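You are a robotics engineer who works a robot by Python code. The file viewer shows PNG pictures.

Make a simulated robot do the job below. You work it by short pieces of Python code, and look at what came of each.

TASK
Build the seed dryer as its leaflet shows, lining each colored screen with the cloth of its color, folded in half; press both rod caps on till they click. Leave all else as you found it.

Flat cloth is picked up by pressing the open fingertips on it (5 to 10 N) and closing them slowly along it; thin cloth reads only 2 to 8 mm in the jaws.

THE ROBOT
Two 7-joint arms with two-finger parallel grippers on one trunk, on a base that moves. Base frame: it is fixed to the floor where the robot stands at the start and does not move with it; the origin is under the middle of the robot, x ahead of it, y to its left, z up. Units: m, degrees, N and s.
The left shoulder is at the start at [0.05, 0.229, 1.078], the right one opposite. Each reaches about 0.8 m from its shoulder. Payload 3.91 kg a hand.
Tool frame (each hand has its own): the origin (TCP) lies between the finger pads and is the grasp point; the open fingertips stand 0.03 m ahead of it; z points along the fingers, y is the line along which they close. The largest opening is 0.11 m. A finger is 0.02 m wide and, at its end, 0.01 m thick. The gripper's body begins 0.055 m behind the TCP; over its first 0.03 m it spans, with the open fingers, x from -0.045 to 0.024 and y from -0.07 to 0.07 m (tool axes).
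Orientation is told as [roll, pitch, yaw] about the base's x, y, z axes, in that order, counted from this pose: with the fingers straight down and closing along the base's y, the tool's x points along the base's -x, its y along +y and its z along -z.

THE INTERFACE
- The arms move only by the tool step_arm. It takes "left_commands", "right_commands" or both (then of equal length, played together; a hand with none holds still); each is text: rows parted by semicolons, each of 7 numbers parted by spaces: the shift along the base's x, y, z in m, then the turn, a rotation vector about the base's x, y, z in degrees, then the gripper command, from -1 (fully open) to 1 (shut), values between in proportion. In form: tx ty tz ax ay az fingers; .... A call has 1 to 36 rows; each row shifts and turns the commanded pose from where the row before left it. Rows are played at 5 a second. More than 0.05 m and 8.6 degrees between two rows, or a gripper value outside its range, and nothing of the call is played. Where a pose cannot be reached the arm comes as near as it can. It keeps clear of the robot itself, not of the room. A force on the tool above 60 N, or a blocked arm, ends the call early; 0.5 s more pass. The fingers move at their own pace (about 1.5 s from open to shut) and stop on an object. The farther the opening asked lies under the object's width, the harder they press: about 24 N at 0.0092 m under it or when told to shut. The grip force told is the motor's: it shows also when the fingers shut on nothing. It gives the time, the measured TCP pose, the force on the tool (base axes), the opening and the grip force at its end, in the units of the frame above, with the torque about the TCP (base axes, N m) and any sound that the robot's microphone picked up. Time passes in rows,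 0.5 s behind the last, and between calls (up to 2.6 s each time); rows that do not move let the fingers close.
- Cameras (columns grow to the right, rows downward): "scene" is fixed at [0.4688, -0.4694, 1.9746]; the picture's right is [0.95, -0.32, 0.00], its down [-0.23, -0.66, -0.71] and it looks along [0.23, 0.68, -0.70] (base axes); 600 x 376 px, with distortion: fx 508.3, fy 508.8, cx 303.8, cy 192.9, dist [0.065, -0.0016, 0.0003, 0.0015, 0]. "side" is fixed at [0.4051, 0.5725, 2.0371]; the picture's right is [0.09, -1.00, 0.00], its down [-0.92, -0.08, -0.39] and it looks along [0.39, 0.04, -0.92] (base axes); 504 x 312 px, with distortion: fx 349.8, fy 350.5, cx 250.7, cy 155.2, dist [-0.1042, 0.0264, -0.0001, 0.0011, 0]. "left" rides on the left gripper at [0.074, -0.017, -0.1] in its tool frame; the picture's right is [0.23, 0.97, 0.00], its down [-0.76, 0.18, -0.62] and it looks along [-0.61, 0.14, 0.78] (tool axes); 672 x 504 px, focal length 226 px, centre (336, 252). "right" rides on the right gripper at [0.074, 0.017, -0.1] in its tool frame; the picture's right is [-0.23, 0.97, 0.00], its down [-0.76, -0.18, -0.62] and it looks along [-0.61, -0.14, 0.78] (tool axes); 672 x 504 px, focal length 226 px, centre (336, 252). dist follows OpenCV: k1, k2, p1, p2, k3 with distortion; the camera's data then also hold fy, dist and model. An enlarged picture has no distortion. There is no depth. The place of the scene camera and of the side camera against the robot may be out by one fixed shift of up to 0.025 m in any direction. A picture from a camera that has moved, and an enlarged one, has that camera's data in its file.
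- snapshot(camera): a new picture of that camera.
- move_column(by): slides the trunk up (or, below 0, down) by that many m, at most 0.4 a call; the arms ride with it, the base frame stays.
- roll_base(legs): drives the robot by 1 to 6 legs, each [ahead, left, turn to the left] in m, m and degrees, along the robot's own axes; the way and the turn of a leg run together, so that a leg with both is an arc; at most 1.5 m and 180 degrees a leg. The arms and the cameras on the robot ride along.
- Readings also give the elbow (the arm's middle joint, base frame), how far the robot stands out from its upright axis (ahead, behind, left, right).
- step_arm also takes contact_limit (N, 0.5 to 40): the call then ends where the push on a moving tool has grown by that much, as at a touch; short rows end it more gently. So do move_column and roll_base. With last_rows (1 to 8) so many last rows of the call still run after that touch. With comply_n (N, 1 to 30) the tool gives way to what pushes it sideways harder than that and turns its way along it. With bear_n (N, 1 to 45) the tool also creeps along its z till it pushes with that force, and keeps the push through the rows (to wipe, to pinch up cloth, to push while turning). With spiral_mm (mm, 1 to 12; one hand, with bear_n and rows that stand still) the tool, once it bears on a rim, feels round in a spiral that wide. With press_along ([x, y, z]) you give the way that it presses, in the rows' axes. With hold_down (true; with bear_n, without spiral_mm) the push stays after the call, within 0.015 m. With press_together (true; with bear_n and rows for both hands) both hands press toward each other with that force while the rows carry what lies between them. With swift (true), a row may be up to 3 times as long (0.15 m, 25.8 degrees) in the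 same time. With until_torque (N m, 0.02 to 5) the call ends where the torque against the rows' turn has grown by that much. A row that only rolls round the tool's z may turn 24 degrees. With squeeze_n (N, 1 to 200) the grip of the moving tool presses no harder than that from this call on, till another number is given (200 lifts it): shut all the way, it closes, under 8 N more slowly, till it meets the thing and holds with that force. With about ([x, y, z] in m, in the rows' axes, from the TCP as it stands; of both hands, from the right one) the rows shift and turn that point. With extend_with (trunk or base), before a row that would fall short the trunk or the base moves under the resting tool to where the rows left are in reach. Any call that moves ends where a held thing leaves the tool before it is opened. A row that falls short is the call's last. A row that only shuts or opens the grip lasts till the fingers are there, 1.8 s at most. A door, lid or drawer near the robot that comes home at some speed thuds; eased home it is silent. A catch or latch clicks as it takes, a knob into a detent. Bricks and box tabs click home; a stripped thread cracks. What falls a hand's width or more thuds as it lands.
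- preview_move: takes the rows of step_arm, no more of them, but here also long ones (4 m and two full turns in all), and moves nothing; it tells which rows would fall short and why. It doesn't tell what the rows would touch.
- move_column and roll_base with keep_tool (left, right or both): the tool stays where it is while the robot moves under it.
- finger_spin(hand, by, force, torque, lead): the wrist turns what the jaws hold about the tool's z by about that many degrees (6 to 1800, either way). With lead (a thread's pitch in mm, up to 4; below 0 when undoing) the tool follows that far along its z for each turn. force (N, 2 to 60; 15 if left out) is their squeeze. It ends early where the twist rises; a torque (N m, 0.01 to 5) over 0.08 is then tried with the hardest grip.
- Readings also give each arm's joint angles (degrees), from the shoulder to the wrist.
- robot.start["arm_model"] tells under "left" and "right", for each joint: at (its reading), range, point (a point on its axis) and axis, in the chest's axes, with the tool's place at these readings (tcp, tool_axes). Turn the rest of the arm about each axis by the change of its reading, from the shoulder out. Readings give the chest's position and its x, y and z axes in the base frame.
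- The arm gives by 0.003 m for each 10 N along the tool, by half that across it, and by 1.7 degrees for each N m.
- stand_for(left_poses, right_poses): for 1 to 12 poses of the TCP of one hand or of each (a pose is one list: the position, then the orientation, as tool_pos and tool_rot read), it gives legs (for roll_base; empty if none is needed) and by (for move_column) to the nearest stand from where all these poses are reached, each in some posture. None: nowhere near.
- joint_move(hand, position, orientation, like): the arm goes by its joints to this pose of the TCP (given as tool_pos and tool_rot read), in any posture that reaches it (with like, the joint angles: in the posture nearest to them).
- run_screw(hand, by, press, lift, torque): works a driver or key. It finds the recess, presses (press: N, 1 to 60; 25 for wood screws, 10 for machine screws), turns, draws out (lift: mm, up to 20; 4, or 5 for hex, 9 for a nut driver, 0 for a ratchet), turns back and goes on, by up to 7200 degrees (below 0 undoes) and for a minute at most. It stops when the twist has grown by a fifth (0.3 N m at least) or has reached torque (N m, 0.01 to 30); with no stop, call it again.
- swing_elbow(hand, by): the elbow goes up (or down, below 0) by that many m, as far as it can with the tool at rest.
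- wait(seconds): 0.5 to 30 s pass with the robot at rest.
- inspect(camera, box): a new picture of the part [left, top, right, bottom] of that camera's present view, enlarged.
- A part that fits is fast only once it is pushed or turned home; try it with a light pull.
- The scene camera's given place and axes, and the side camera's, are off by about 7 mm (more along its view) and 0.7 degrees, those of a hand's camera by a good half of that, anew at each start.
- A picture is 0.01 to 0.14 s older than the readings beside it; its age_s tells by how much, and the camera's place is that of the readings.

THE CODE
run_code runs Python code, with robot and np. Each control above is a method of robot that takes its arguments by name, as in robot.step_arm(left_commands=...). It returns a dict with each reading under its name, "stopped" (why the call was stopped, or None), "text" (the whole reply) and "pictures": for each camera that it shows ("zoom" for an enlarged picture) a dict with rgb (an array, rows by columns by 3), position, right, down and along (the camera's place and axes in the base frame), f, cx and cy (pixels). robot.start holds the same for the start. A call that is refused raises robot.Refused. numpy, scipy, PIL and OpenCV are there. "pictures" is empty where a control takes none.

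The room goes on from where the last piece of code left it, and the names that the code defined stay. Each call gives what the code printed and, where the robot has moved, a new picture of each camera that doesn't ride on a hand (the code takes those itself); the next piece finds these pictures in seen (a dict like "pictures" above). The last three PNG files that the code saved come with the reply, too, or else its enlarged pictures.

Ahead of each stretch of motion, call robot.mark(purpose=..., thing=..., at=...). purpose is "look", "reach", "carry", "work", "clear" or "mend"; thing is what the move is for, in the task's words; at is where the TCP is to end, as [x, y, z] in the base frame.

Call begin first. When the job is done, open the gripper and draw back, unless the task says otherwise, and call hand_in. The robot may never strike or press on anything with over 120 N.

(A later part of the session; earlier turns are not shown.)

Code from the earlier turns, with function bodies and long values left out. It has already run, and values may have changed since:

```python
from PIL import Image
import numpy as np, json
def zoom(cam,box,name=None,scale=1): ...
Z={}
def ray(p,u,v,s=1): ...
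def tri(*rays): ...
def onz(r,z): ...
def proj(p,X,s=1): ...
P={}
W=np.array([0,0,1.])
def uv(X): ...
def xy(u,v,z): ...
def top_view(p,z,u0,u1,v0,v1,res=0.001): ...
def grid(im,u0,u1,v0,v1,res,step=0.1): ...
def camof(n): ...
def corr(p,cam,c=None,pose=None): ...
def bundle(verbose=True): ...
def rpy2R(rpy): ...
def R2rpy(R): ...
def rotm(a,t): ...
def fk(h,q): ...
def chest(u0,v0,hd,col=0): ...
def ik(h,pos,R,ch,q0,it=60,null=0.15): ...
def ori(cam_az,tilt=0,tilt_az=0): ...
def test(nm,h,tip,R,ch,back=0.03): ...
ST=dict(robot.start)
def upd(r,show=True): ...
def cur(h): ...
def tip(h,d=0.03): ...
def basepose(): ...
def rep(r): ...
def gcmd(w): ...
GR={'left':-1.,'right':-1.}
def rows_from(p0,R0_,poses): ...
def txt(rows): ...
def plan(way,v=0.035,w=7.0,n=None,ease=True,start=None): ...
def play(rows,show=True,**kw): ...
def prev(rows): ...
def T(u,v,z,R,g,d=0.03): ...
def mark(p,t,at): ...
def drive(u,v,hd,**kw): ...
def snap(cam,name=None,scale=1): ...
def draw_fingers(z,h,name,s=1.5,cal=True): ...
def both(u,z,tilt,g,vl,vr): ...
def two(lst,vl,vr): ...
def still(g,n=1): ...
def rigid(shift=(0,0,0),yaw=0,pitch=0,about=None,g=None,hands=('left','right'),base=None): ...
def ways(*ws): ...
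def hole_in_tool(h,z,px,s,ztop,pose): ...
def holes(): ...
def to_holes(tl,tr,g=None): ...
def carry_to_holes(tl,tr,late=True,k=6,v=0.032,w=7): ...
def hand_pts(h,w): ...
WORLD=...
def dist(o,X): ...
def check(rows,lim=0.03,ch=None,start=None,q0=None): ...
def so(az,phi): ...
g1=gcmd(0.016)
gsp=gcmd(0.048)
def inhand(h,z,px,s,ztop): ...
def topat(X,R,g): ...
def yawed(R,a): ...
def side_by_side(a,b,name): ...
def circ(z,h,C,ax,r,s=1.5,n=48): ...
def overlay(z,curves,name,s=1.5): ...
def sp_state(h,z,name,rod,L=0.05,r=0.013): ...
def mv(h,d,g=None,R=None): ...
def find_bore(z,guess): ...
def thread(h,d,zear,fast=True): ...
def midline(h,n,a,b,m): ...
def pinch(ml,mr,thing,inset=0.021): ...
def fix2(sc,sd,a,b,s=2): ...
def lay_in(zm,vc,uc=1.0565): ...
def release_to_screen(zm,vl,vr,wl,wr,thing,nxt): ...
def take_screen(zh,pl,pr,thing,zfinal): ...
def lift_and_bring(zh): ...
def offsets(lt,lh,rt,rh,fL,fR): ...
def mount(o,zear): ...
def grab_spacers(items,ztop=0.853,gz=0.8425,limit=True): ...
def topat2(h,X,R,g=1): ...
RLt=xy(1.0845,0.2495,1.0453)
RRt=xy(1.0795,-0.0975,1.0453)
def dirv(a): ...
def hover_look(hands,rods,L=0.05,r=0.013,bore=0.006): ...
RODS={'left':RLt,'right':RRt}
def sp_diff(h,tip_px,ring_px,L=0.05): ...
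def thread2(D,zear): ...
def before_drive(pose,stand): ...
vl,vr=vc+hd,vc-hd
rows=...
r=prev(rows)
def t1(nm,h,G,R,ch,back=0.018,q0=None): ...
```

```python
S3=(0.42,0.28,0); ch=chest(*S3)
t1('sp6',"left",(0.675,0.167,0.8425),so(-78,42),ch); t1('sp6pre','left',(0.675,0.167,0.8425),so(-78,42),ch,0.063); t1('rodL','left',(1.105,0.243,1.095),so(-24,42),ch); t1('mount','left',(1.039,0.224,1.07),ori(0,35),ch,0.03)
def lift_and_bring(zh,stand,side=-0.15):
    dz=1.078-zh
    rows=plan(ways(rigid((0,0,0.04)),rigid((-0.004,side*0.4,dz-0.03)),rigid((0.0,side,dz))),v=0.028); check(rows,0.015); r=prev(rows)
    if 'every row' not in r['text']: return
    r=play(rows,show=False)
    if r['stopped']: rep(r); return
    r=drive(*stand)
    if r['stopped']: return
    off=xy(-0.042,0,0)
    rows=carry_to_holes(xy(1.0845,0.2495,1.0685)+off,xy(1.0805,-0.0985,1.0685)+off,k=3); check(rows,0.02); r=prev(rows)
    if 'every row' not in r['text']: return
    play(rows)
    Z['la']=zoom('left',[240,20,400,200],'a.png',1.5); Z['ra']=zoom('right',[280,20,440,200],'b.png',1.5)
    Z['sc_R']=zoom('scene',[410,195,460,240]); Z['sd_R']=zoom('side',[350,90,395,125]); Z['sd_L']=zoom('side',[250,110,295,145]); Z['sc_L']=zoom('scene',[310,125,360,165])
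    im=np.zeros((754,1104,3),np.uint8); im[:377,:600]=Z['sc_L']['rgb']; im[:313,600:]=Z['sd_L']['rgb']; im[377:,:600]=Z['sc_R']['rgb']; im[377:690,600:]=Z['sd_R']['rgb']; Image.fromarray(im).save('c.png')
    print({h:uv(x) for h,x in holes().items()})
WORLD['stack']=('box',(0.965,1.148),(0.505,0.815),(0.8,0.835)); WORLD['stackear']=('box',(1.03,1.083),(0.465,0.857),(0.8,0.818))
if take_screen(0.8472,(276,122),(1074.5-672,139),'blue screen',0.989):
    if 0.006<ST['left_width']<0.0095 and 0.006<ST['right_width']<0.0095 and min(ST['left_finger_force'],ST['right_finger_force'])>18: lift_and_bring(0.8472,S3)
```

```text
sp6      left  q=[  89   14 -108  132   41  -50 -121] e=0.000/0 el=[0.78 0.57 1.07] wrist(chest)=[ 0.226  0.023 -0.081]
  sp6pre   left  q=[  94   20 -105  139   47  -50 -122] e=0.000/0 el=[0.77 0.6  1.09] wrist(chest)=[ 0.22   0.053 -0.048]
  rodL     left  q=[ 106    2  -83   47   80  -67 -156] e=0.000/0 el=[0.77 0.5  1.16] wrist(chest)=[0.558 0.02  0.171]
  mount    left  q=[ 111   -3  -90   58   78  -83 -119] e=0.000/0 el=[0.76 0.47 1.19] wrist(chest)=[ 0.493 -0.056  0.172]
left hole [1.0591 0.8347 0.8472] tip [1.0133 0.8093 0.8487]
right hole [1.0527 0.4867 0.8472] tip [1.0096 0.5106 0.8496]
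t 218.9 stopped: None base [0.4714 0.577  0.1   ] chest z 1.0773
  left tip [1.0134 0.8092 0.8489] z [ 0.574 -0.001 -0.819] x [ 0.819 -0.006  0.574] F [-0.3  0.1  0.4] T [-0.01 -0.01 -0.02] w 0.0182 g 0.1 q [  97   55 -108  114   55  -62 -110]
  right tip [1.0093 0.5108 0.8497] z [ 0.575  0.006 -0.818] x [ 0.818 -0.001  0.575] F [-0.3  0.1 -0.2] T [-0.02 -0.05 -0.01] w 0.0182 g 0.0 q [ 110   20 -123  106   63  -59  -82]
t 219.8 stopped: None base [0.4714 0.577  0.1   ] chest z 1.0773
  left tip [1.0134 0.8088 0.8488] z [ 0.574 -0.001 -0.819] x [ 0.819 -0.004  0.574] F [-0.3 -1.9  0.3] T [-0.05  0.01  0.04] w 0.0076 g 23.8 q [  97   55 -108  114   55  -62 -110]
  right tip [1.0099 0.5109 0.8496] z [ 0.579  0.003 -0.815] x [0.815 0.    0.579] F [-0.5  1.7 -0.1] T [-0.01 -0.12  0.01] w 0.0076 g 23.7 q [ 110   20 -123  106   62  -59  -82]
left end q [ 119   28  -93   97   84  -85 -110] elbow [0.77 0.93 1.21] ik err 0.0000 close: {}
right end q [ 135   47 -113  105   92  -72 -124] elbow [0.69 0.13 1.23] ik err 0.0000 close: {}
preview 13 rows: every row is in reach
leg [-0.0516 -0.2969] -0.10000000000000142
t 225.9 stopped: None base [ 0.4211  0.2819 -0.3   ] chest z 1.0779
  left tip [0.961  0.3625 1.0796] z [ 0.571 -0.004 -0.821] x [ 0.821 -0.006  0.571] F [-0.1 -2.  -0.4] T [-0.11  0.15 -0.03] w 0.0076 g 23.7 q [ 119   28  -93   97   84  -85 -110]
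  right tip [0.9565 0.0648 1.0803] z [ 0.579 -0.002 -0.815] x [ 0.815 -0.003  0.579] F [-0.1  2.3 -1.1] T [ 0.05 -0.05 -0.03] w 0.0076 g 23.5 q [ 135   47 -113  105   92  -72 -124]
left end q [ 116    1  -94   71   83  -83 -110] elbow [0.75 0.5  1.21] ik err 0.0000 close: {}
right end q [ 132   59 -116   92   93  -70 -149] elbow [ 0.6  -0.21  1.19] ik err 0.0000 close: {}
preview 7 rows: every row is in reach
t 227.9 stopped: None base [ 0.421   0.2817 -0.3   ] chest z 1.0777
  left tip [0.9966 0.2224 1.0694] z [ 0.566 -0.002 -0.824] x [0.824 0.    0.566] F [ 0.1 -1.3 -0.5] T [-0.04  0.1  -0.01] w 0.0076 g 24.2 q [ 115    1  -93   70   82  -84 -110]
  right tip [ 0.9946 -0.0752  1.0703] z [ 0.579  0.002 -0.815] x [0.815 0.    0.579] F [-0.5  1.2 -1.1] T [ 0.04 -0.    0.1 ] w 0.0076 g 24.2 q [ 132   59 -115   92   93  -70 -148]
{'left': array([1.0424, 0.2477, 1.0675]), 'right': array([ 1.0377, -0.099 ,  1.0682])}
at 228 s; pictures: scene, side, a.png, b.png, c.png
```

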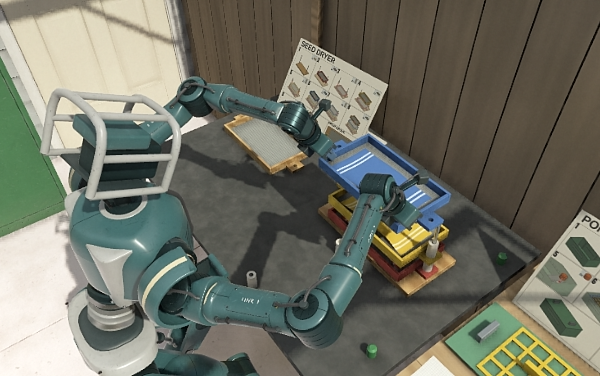

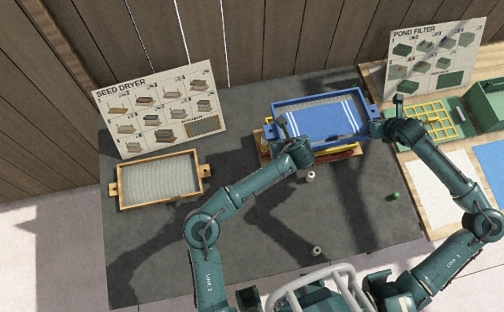

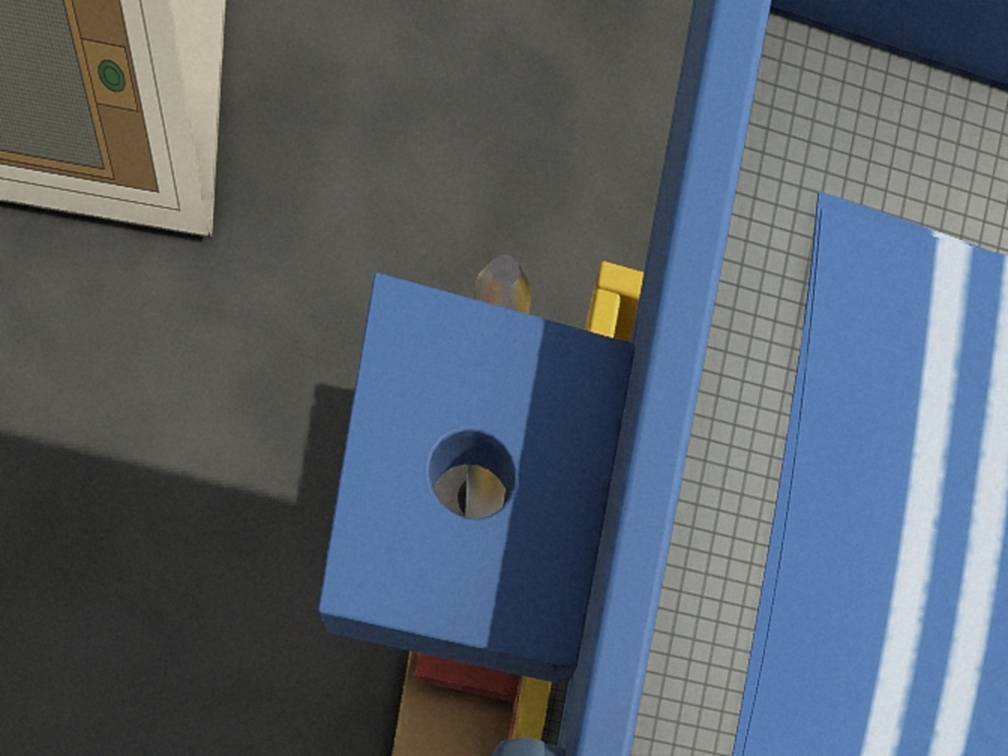

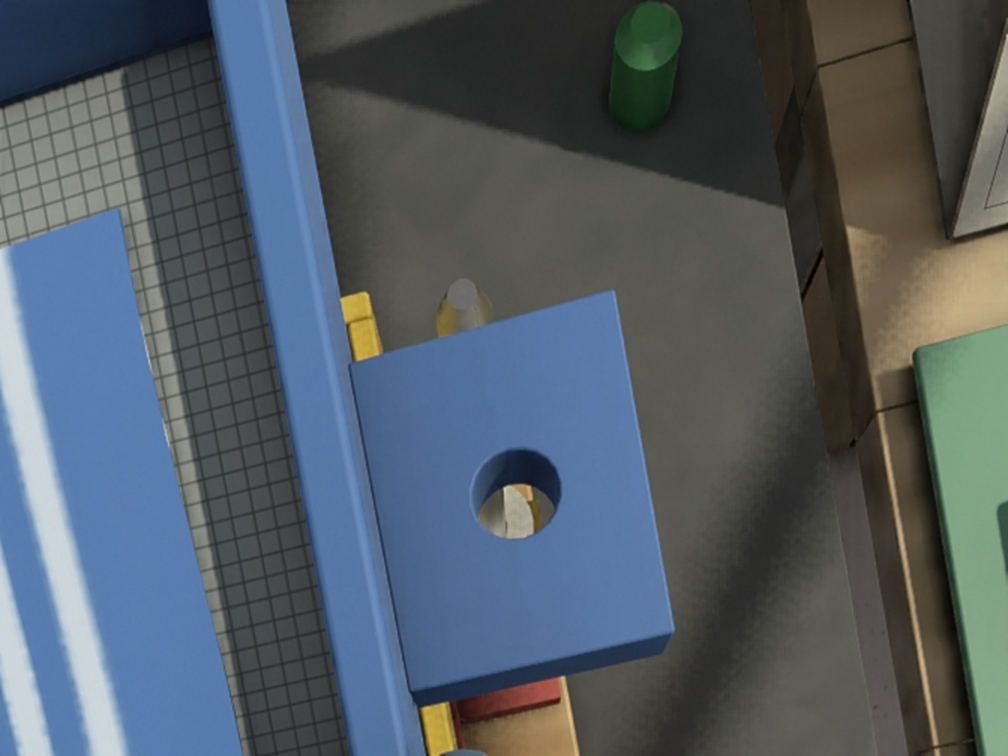

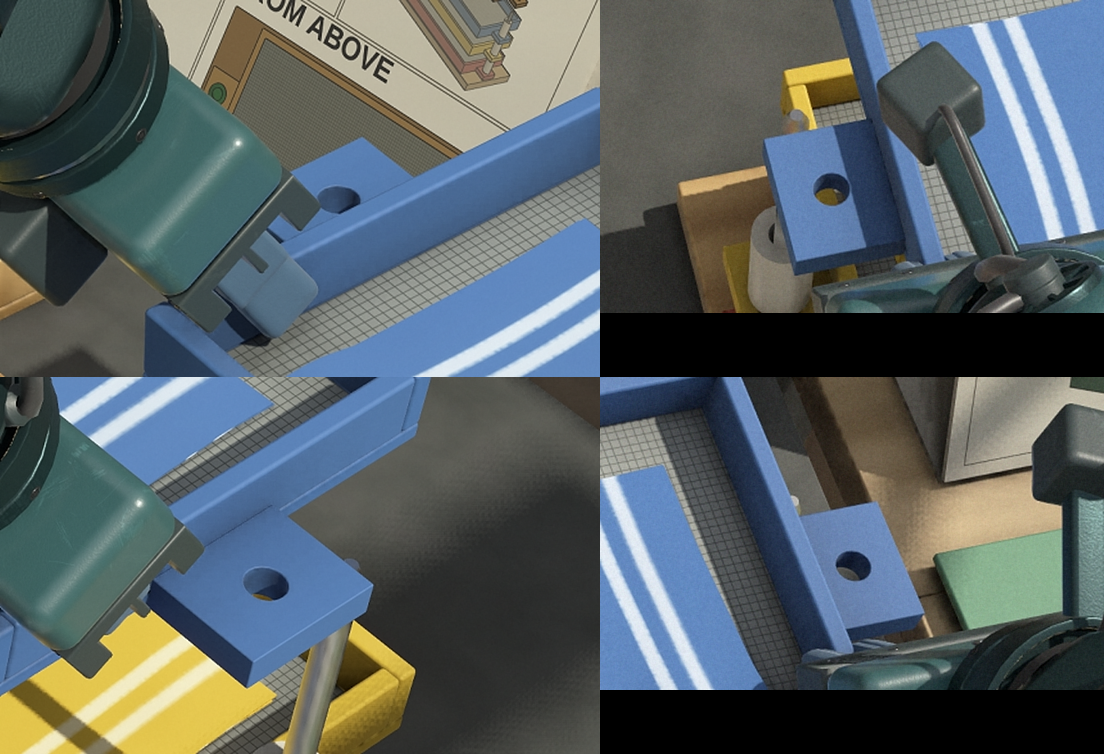

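```python
o=offsets((505,269),(471.5,474),(462,294),(516,493),((339,200),(831.5,189)),((266,583.5),(853.5,566)))
if all(np.linalg.norm((o[h][0]-o[h][1])[:2])<0.0015 for h in o): r=mount(o,0.9595)
```

```text
left hand [ 0.0427  0.0013 -0.0204] fixed [ 0.0429  0.0017 -0.0204] 0.0002
right hand [ 0.0423  0.0015 -0.0206] fixed [ 0.0428  0.0018 -0.0206] 0.0004
t 231.0 stopped: None base [ 0.4211  0.2816 -0.3   ] chest z 1.0781
  left tip [1.0393 0.2244 1.0388] z [ 0.571  0.001 -0.821] x [0.821 0.001 0.571] F [ 0.1 -0.7 -0.7] T [-0.03  0.18  0.02] w 0.0076 g 23.6 q [ 111   -1  -95   62   80  -79 -115]
  right tip [ 1.0382 -0.0733  1.0396] z [ 0.581  0.003 -0.814] x [0.814 0.    0.581] F [-0.5  0.2 -1.1] T [ 0.06 -0.11  0.06] w 0.0076 g 24.4 q [ 125   54 -116   84   93  -64 -151]
preview 6 rows: every row is in reach
t 232.6 stopped: None base [ 0.421   0.2816 -0.3   ] chest z 1.078
  left tip [1.039  0.2247 0.9698] z [ 0.571  0.003 -0.821] x [0.821 0.001 0.571] F [ 0.1 -0.1 -0.7] T [-0.    0.18  0.03] w 0.0076 g 24.4 q [ 106    0 -100   67   76  -74 -109]
  right tip [ 1.0377 -0.0728  0.9703] z [ 0.581  0.004 -0.814] x [ 0.814 -0.001  0.581] F [-0.4 -0.1 -1. ] T [ 0.03 -0.11  0.02] w 0.0076 g 23.5 q [ 119   56 -118   89   86  -56 -146]
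t 234.1 stopped: stopped in row 4 (right hand): the force on the tool changed by as much as was asked; the commanded pose now lies on the row's line, as far along as the tool got base [ 0.4211  0.2815 -0.3   ] chest z 1.0775
  left tip [1.0393 0.2244 0.9632] z [ 0.574  0.    -0.819] x [0.819 0.003 0.574] F [ 0.2 -0.2  0.7] T [-0.08  0.06 -0.01] w 0.0076 g 24.4 q [ 105    0 -100   67   75  -73 -108]
  right tip [ 1.0379 -0.0734  0.9645] z [ 0.582  0.002 -0.813] x [0.813 0.    0.582] F [-0.7 -0.3  0. ] T [-0.01 -0.19  0.06] w 0.0076 g 24.6 q [ 119   56 -120   89   87  -55 -145]
left to go 0.0005866417374160715
at 234 s; pictures: scene, side, a.png, b.png
```

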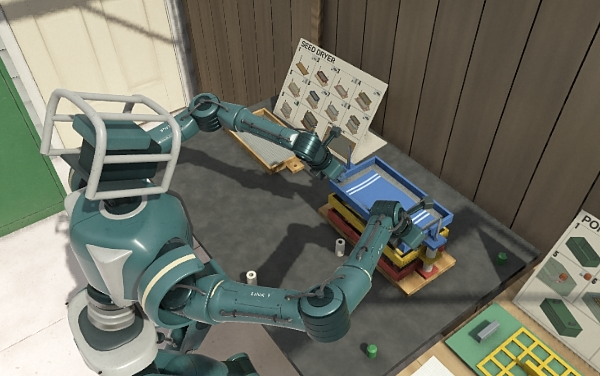

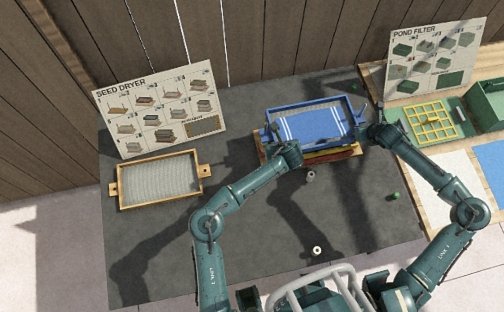

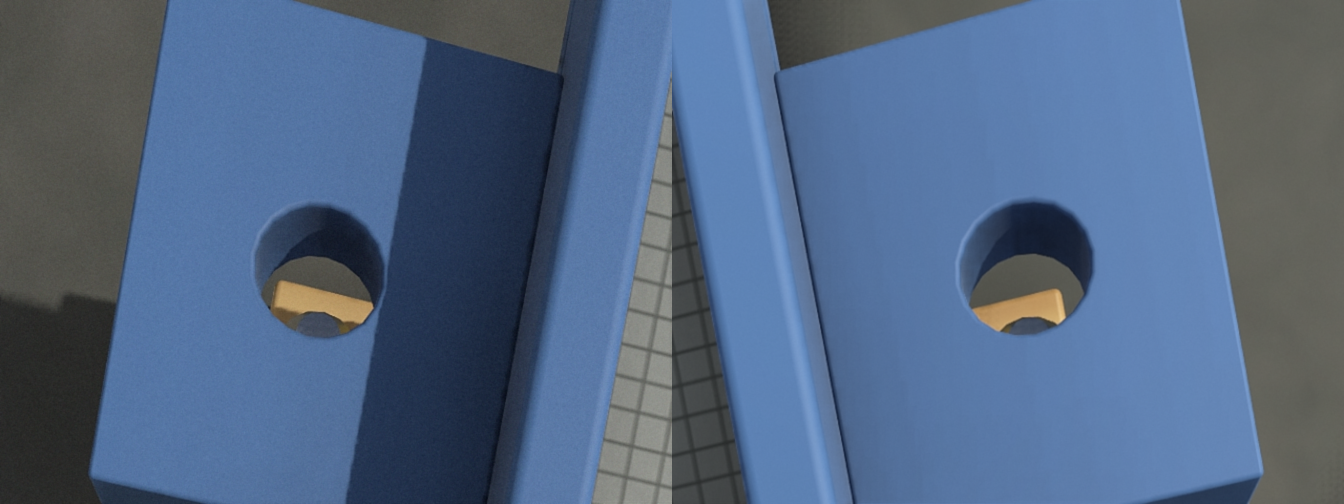

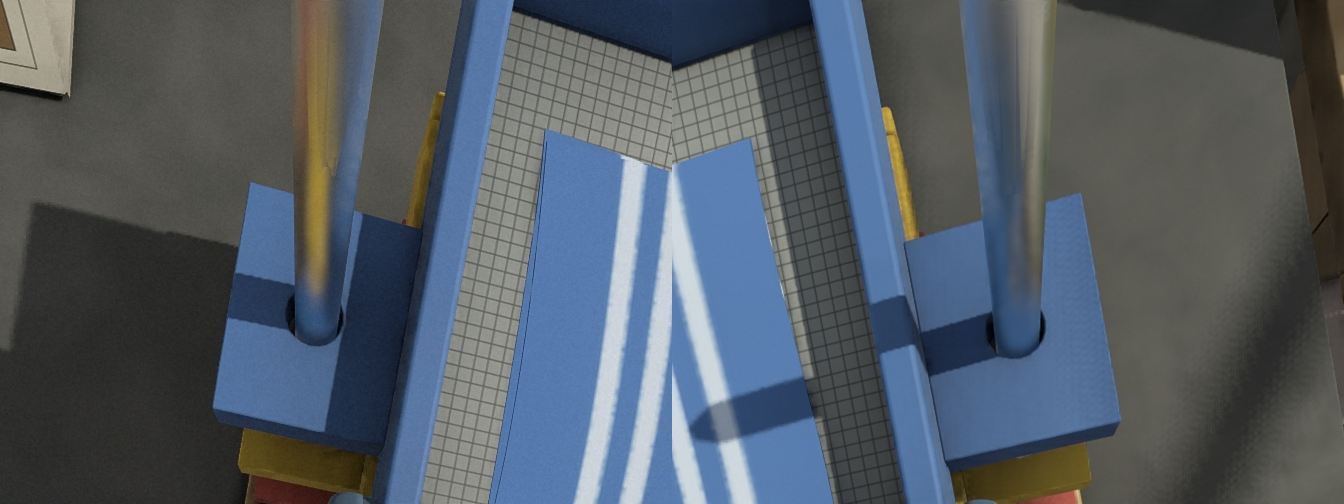

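```python
WORLD['dryer']=('box',(0.992,1.175),(-0.078,0.228),(0.8,0.978)); WORLD['spL']=('cyl',1.084,0.249,0.03,0.96); WORLD['spR']=('cyl',1.083,-0.099,0.03,0.96); WORLD.pop('spL2'); WORLD.pop('spR2')
print(uv(P['sp6']),uv(P['sp2']))
X6=xy(0.6755,0.166,0.8425); R6=so(-78,42); X2=xy(0.940,0.108,0.8425); R2=so(8,45)
w={'left':[T(1.027,0.2245,0.995,ori(0,35),g1),T(0.96,0.24,1.01,so(-15,36),gsp),T(0.82,0.25,0.96,so(-45,39),gsp),T(0.69,0.215,0.895,so(-74,42),gsp),(X6-(0.018+0.04)*R6[:,2],R6,gsp)],
   'right':[T(1.026,-0.0735,0.995,ori(0,35),g1),T(0.965,-0.06,1.005,so(1,37),gsp),T(0.915,0.02,0.965,so(4,41),gsp),T(0.90,0.095,0.895,R2,gsp),(X2-(0.018+0.04)*R2[:,2],R2,gsp)]}
GR.update(left=g1,right=g1); rows=plan(w,v=0.028); GR.update(left=1,right=1)
e=check(rows); r=prev(rows)
if 'every row' in r['text']:
    mark('clear','blue screen',xy(1.008,-0.075,1.02))
    play({'left':still(g1),'right':still(g1)},show=False)
    mark('reach','spacers',X2-0.018*R2[:,2])
    play(plan(w,v=0.028))
    Z['rs']=zoom('right',[230,90,430,260]); Z['ls']=zoom('left',[240,90,440,260]); side_by_side(Z['ls'],Z['rs'],'a.png')
```

```text
[0.6756 0.165  0.8538] [0.9417 0.1075 0.8539]
left end q [  92   20 -104  139   46  -52 -123] elbow [0.77 0.59 1.08] ik err 0.0048 close: {('fing', 'dryer'): (-9, 0), ('fing', 'sp6'): (20, 17), ('fing', 'spL'): (22, 0)}
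right end q [ 108   50 -124  128   37  -58  -90] elbow [ 0.67 -0.18  1.13] ik err 0.0000 close: {('fing', 'dryer'): (-8, 0), ('fing', 'sp2'): (20, 17), ('fing', 'spR'): (23, 0)}
preview 18 rows: every row is in reach
t 238.8 stopped: None base [ 0.421   0.2816 -0.3   ] chest z 1.0771
  left tip [0.6712 0.1843 0.8626] z [ 0.141 -0.649 -0.748] x [ 0.157 -0.731  0.664] F [-0.3  0.2 -0.1] T [-0.04 -0.02  0.  ] w 0.0483 g 0.1 q [  91   19 -104  139   47  -52 -123]
  right tip [0.9207 0.1055 0.8618] z [ 0.696  0.102 -0.711] x [0.704 0.101 0.703] F [-0.3 -0.  -0.2] T [-0.01 -0.05 -0.01] w 0.0479 g 0.1 q [ 108   50 -124  128   38  -58  -90]
at 239 s; pictures: scene, side, a.png
```

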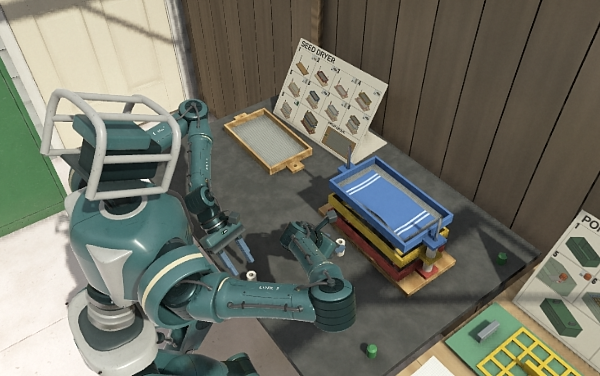

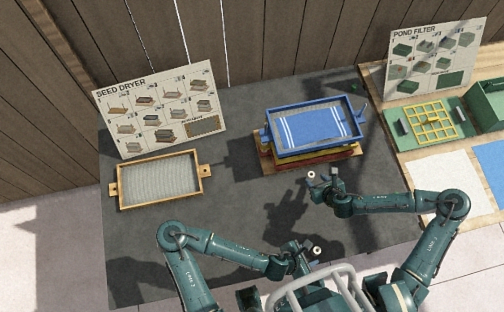

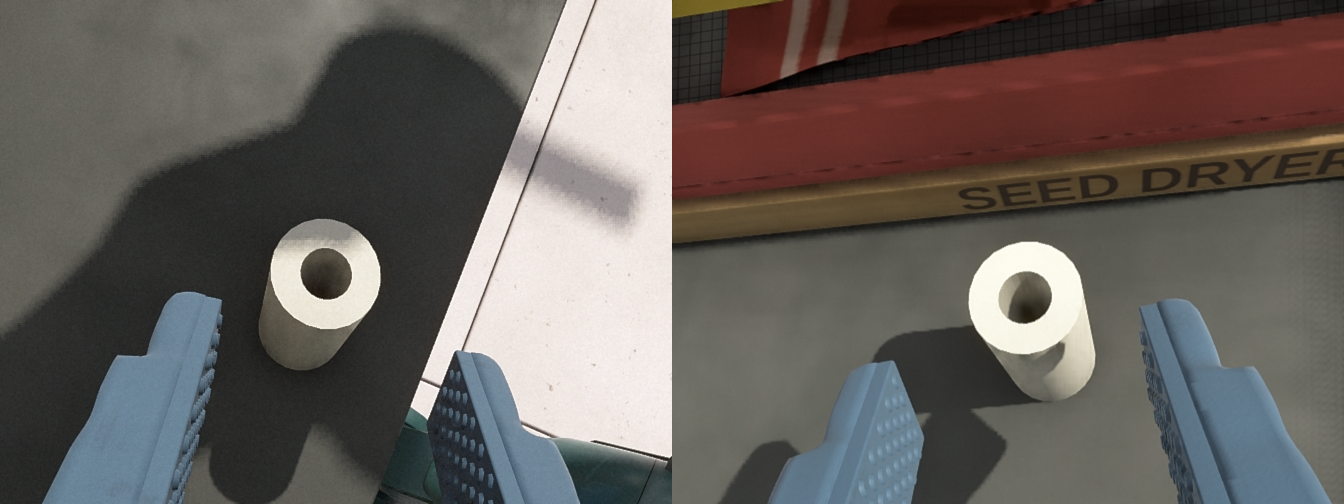

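```python
ok=grab_spacers({'left':('ls',(326,273.5),R6),'right':('rs',(1025-672,297),R2)},limit=False)
side_by_side(Z['left_in'],Z['right_in'],'c.png')
Rg=cur('right')[1]; Lg=cur('left')[1]
w={'right':[topat2('right',xy(0.938,0.106,0.93),Rg),topat2('right',xy(0.945,0.05,1.075),yawed(Rg,-6)),topat2('right',xy(1.045,-0.07,1.118),yawed(Rg,-15)),topat2('right',RRt+0.021*dirv(-12)+0.058*W,yawed(Rg,-20))],
   'left':[topat2('left',xy(0.70,0.168,0.93),yawed(Lg,3)),topat2('left',xy(0.86,0.22,1.075),yawed(Lg,26)),topat2('left',xy(1.03,0.255,1.118),yawed(Lg,46)),topat2('left',RLt+0.021*dirv(-24)+0.058*W,yawed(Lg,54))]}
WORLD.pop('sp2'); WORLD.pop('sp6')
rows=plan(w,v=0.034); check(rows); r=prev(rows)
if ok and 'every row' in r['text'] and 0.022<ST['left_width']<0.027 and 0.022<ST['right_width']<0.027:
    mark('carry','spacers',xy(1.07,-0.095,1.01))
    play(rows); hover_look(['left','right'],RODS)
```

```text
left [0.6793 0.1625 0.853 ]
right [0.9388 0.1069 0.853 ]
left end q [  87   14 -106  131   42  -51 -124] elbow [0.78 0.57 1.06] ik err 0.0000 close: {('fing', 'sp6'): (8, 3)}
right end q [ 103   47 -124  121   34  -54  -89] elbow [ 0.69 -0.16  1.12] ik err 0.0000 close: {('fing', 'sp2'): (11, 1)}
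t 240.8 stopped: None base [ 0.4211  0.2815 -0.3   ] chest z 1.0771
  left tip [0.6816 0.1549 0.8337] z [ 0.136 -0.659 -0.74 ] x [ 0.15  -0.724  0.673] F [-0.4  0.3  0.1] T [-0.04 -0.03  0.01] w 0.0243 g 24.4 q [  87   14 -106  131   42  -50 -124]
  right tip [0.9468 0.108  0.8341] z [ 0.701  0.096 -0.707] x [0.7   0.103 0.707] F [-0.4 -0.2 -0.2] T [ 0.02 -0.06  0.01] w 0.0247 g 23.7 q [ 103   47 -124  121   34  -54  -89]
left bore px [359.9627 228.3428] (88.73794555664062, 91.3537826538086) (array([0.0067, 0.0001, 0.01  ]), array([ 0.673 ,  0.    , -0.7396]))
right bore px [304.1092 228.8885] (92.86540222167969, 94.26033020019531) (array([ 0.0071, -0.0008,  0.0104]), array([ 0.7071,  0.0049, -0.7071]))
right end q [ 123   44 -116   68   86  -59 -143] elbow [ 0.67 -0.15  1.2 ] ik err 0.0000 close: {}
left end q [ 109    2  -92   49   88  -63 -154] elbow [0.77 0.5  1.18] ik err 0.0000 close: {}
preview 19 rows: every row is in reach
t 245.2 stopped: None base [ 0.421   0.2817 -0.3   ] chest z 1.0775
  left tip [1.1115 0.237  1.0841] z [ 0.61  -0.275 -0.743] x [ 0.677 -0.307  0.669] F [-0.   0.2  0.1] T [-0.02  0.02 -0.02] w 0.0243 g 23.8 q [ 109    2  -90   48   86  -64 -155]
  right tip [ 1.1089 -0.1044  1.0839] z [ 0.691 -0.152 -0.707] x [ 0.692 -0.143  0.707] F [-0.5  0.1 -0.4] T [-0.01 -0.07  0.  ] w 0.0247 g 24.1 q [ 122   45 -115   68   85  -60 -143]
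left top [1.1038 0.2404 1.1034] bot [1.1036 0.2406 1.0534] axis [ 0.0042 -0.0033  1.    ]
right top [ 1.1005 -0.1017  1.1028] bot [ 1.1005 -0.1017  1.0528] axis [0.0003 0.0012 1.    ]
at 245 s; pictures: scene, side, c.png, a.png, b.png
```

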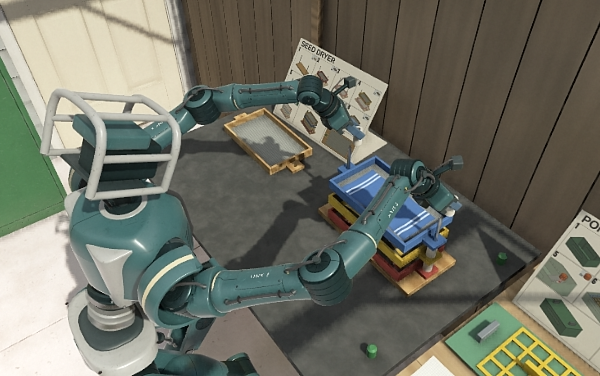

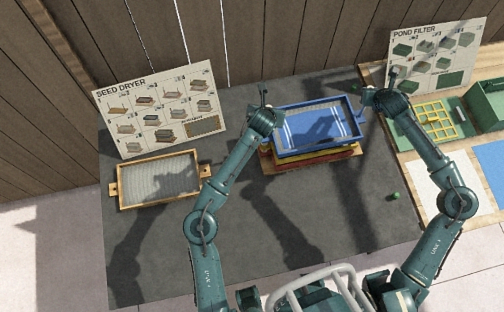

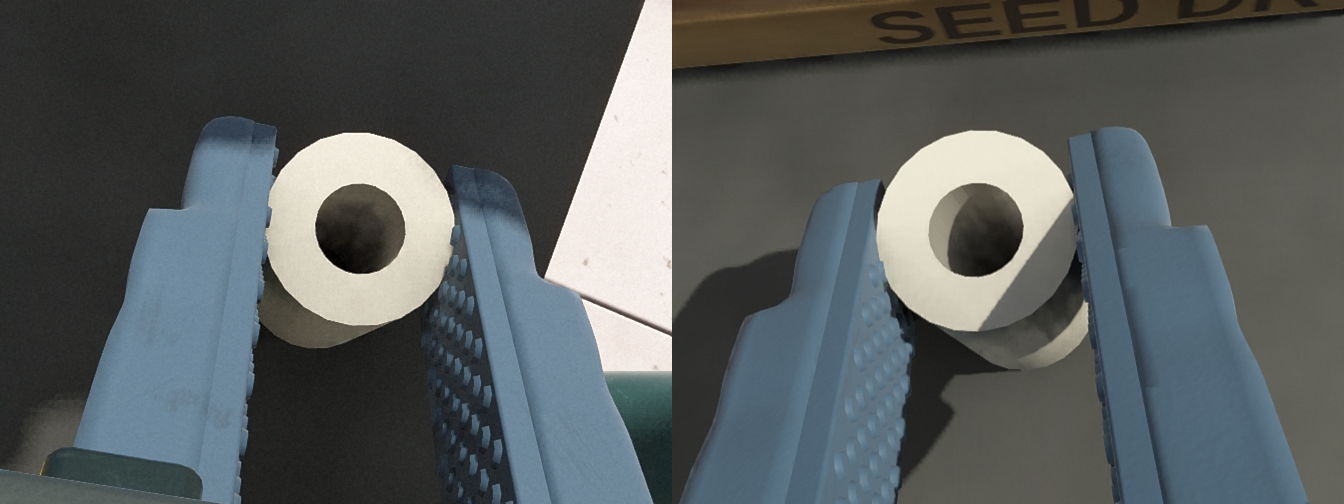

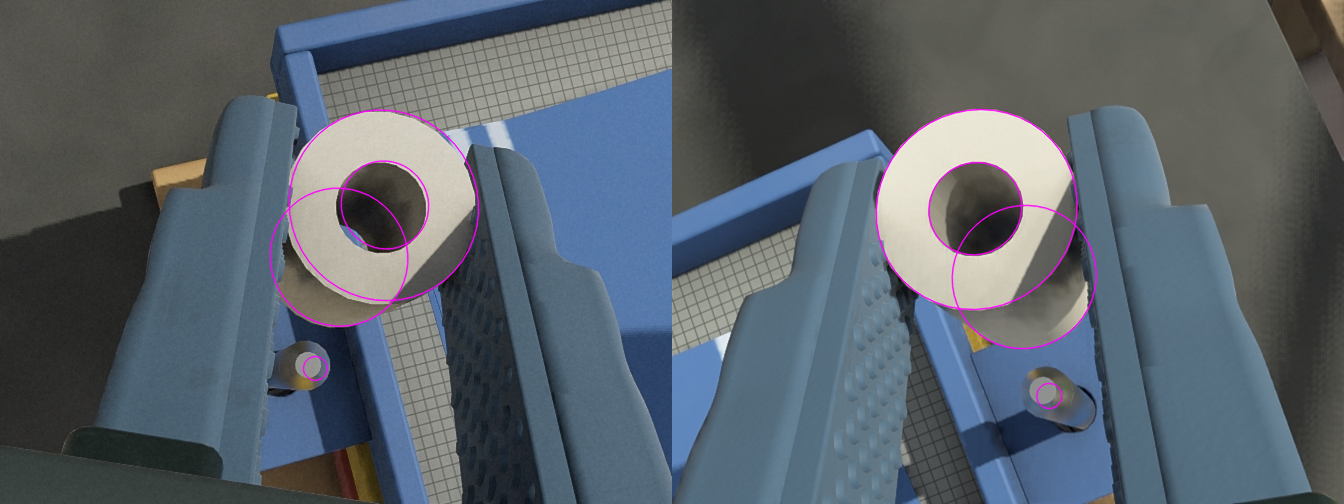

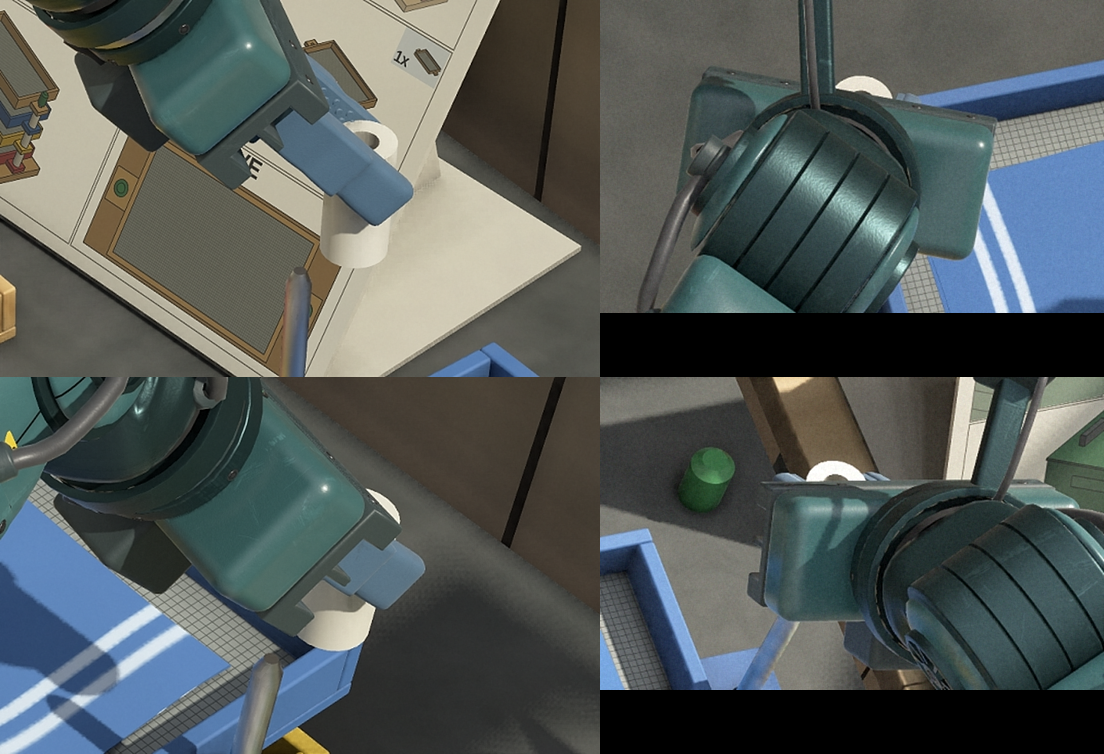

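```python
D={'left':sp_diff('left',(308.5,364),(381,207.5)),'right':sp_diff('right',(1044-672,391),(975.5-672,208.5))}
r=thread2(D,0.9608)
side_by_side(zoom('left',[240,120,440,300]),zoom('right',[240,120,440,300]),'a.png')
Z['sdW']=zoom('side',[100,140,220,215]); Z['scW']=zoom('scene',[215,100,325,180]); side_by_side(Z['scW'],Z['sdW'],'c.png')
```

```text
left diff [-0.0177  0.0093 -0.0081]
right diff [-0.0198  0.0048 -0.0075]
t 247.7 stopped: None base [ 0.4211  0.2815 -0.3   ] chest z 1.0775
  left tip [1.0935 0.2465 1.0572] z [ 0.61  -0.275 -0.743] x [ 0.677 -0.307  0.669] F [-0.3  0.2 -0.1] T [-0.03 -0.02 -0.01] w 0.0243 g 24.0 q [ 108    8  -93   61   84  -62 -147]
  right tip [ 1.0891 -0.0993  1.0568] z [ 0.691 -0.152 -0.707] x [ 0.692 -0.143  0.707] F [ 0.  -0.3 -0.4] T [ 0.03 -0.02  0.02] w 0.0247 g 24.2 q [ 122   49 -116   78   80  -59 -136]
left end q [ 103   10  -96   66   79  -57 -142] elbow [0.77 0.54 1.15] ik err 0.0000 close: {('fing', 'rodL'): (-2, 0)}
right end q [ 117   51 -118   82   75  -53 -130] elbow [ 0.66 -0.18  1.17] ik err 0.0000 close: {('fing', 'dryer'): (14, 4), ('fing', 'rodR'): (-2, 2)}
preview 5 rows: every row is in reach
t 250.6 stopped: stopped in row 4 (left hand): the force on the tool changed by as much as was asked; the commanded pose now lies on the row's line, as far along as the tool got base [ 0.4211  0.2815 -0.3   ] chest z 1.0775
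  left tip [1.0942 0.2464 0.9907] z [ 0.611 -0.273 -0.743] x [ 0.677 -0.307  0.669] F [-0.2  0.3  0.7] T [-0.02  0.01 -0.02] w 0.0243 g 24.2 q [ 103   10  -97   66   79  -56 -141]
  right tip [ 1.0896 -0.0996  0.9908] z [ 0.691 -0.151 -0.707] x [ 0.692 -0.145  0.707] F [-0.5 -0.2 -0.4] T [ 0.   -0.06  0.02] w 0.0247 g 23.8 q [ 117   51 -119   82   74  -52 -129]
{'left': np.float64(0.9600386721284149), 'right': np.float64(0.9597)}
at 251 s; pictures: scene, side, a.png, c.png
```

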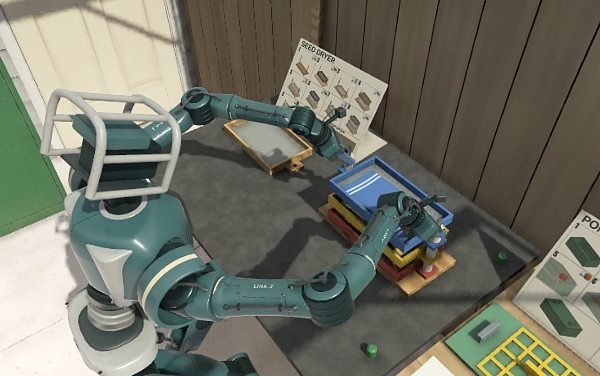

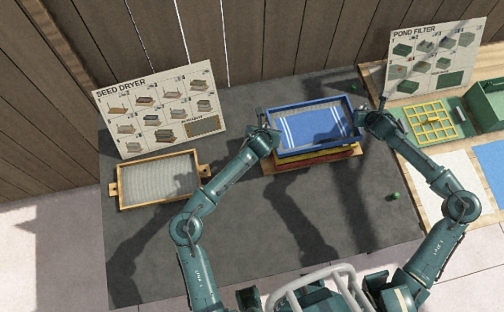

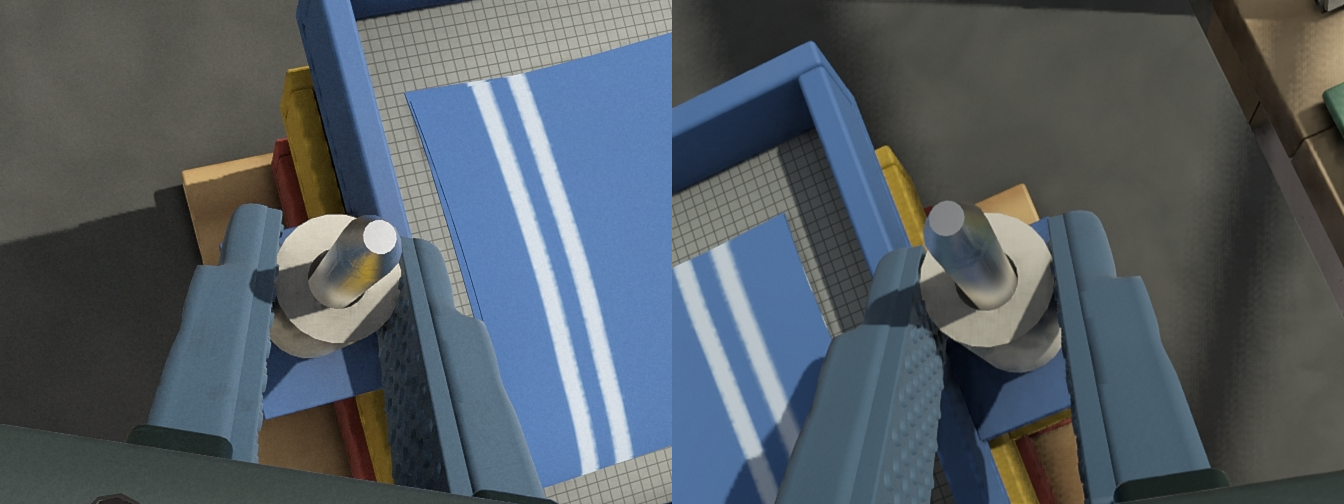

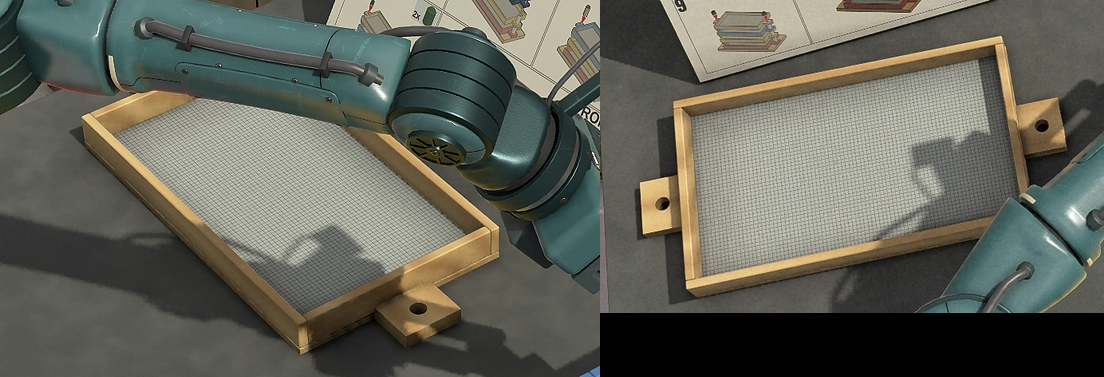

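```python
X,e=fix2('scW','sdW',(418,308.5),(1042-600,126),1); print('holeR',uv(X),e); print('holeL',uv(onz(ray(corr(Z['sdW'],'side'),663-600,203.5),X[2])))
WORLD['spL2']=('cyl',1.084,0.249,0.013,1.01); WORLD['spR2']=('cyl',1.083,-0.099,0.013,1.01)
SW=(0.45,0.48,0); go=gcmd(0.040); gs=gcmd(0.02)
tl=before_drive(T(0.992,0.8095,0.865,ori(0,35),gs),SW); tr=before_drive(T(0.989,0.510,0.865,ori(0,35),gs),SW)
(pl,Rl_),(pr,Rr_)=cur('left'),cur('right')
w={'left':[(pl-0.05*Rl_[:,2],Rl_,go),T(0.99,0.31,1.035,so(-15,39),go),T(0.94,0.47,0.97,so(-5,36),gs),tl],
   'right':[(pr-0.05*Rr_[:,2],Rr_,go),T(0.98,-0.04,1.035,so(-8,41),go),T(0.925,0.15,0.97,so(-3,37),gs),tr]}
GR.update(left=go,right=go); rows=plan(w,v=0.034); GR.update(left=1,right=1)
e=check(rows,0.025); r=prev(rows)
if 'every row' in r['text']:
    mark('clear','spacers',pr-0.05*Rr_[:,2])
    play({'left':still(go),'right':still(go)},show=False)
    mark('reach','wooden screen',xy(0.994,0.81,0.845))
    r=play(plan(w,v=0.034),show=False)
    if not r['stopped']:
        drive(*SW)
        Z['lf2']=zoom('left',[270,90,400,260]); Z['rf2']=zoom('right',[270,90,400,260]); side_by_side(Z['lf2'],Z['rf2'],'a.png')
        zoom('scene',[315,150,465,300],'b.png',2)
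```

```text
holeR [1.0562 0.4858 0.8157] 5.208234155847129e-05
holeL [1.0574 0.8335 0.8157]
left end q [ 103   68 -112  110   64  -55 -128] elbow [0.6  0.79 1.1 ] ik err 0.0000 close: {('fing', 'dryer'): (17, 0), ('fing', 'rodL'): (14, 0), ('fing', 'spL2'): (6, 0)}
right end q [ 107    6 -115   93   68  -66  -83] elbow [0.77 0.04 1.16] ik err 0.0000 close: {('fing', 'dryer'): (16, 0), ('fing', 'rodR'): (15, 0), ('fing', 'spR2'): (7, 0)}
preview 18 rows: every row is in reach
leg [0.0284 0.1985] 0.3000000000000007
t 257.7 stopped: None base [0.4451 0.483  0.1   ] chest z 1.0771
  left tip [0.9898 0.8136 0.8646] z [ 0.576 -0.002 -0.817] x [0.817 0.004 0.576] F [-0.3  0.1  0.1] T [-0.02 -0.03 -0.03] w 0.0205 g 0.1 q [ 102   68 -111  111   63  -55 -128]
  right tip [0.9872 0.514  0.8648] z [ 0.576 -0.002 -0.817] x [0.817 0.    0.576] F [-0.2 -0.  -0.4] T [-0.   -0.04 -0.01] w 0.0205 g 0.0 q [ 106    6 -115   94   68  -66  -83]
at 258 s; pictures: scene, side, a.png, b.png
```

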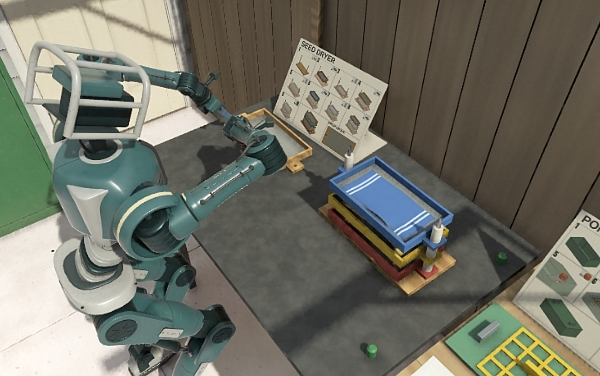

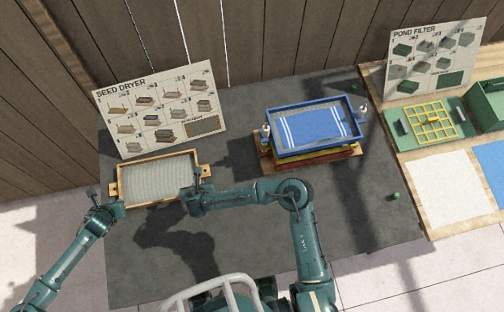

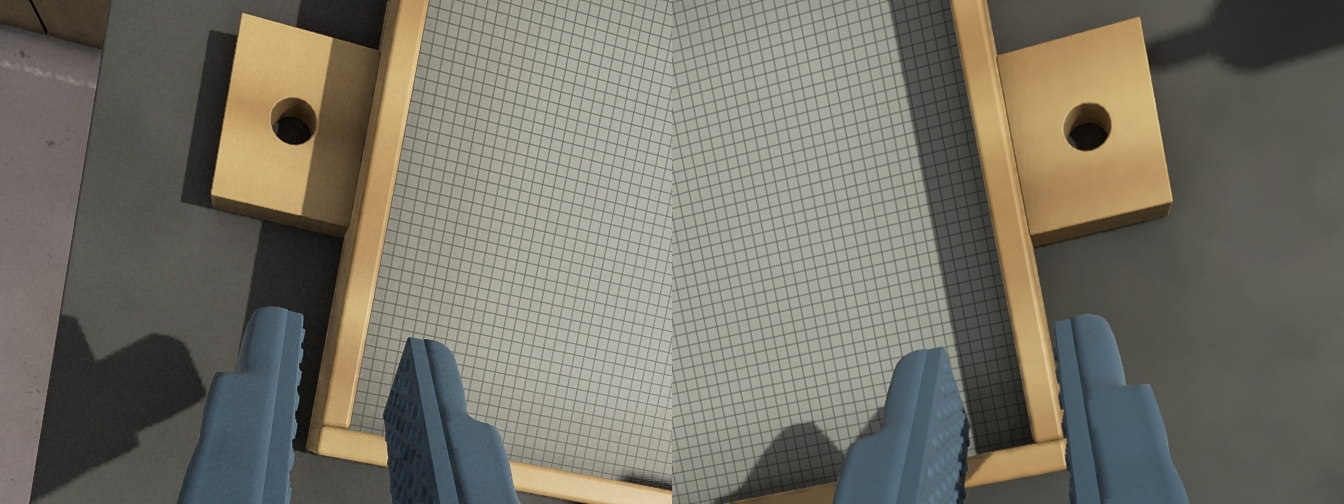

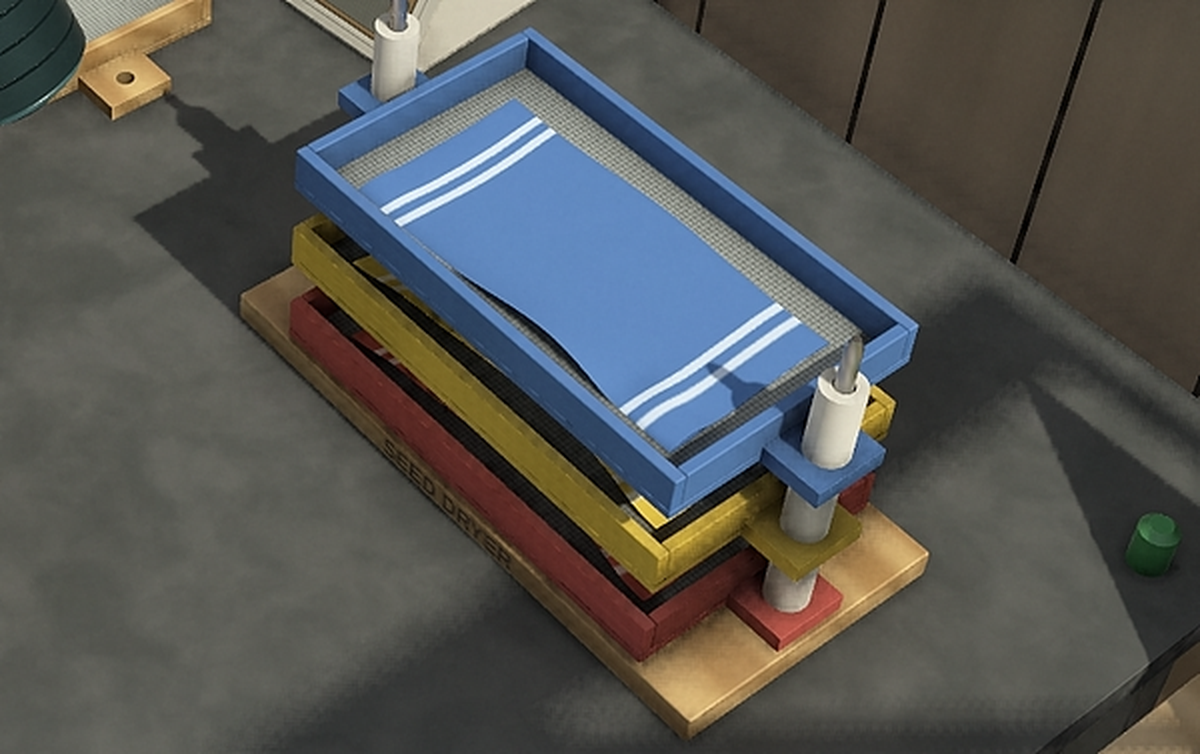

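```python
a=zoom('side',[185,95,215,120]); b=zoom('scene',[340,102,370,132]); side_by_side(a,b,'a.png')
a=zoom('side',[118,128,152,155]); b=zoom('side',[150,122,186,148]); side_by_side(a,b,'b.png')
a=zoom('scene',[492,246,514,268]); b=zoom('scene',[360,340,384,364]); Z['cA']=a; Z['cB']=b; side_by_side(a,b,'c.png')
```

```text
at 258 s; pictures: a.png, b.png, c.png
```

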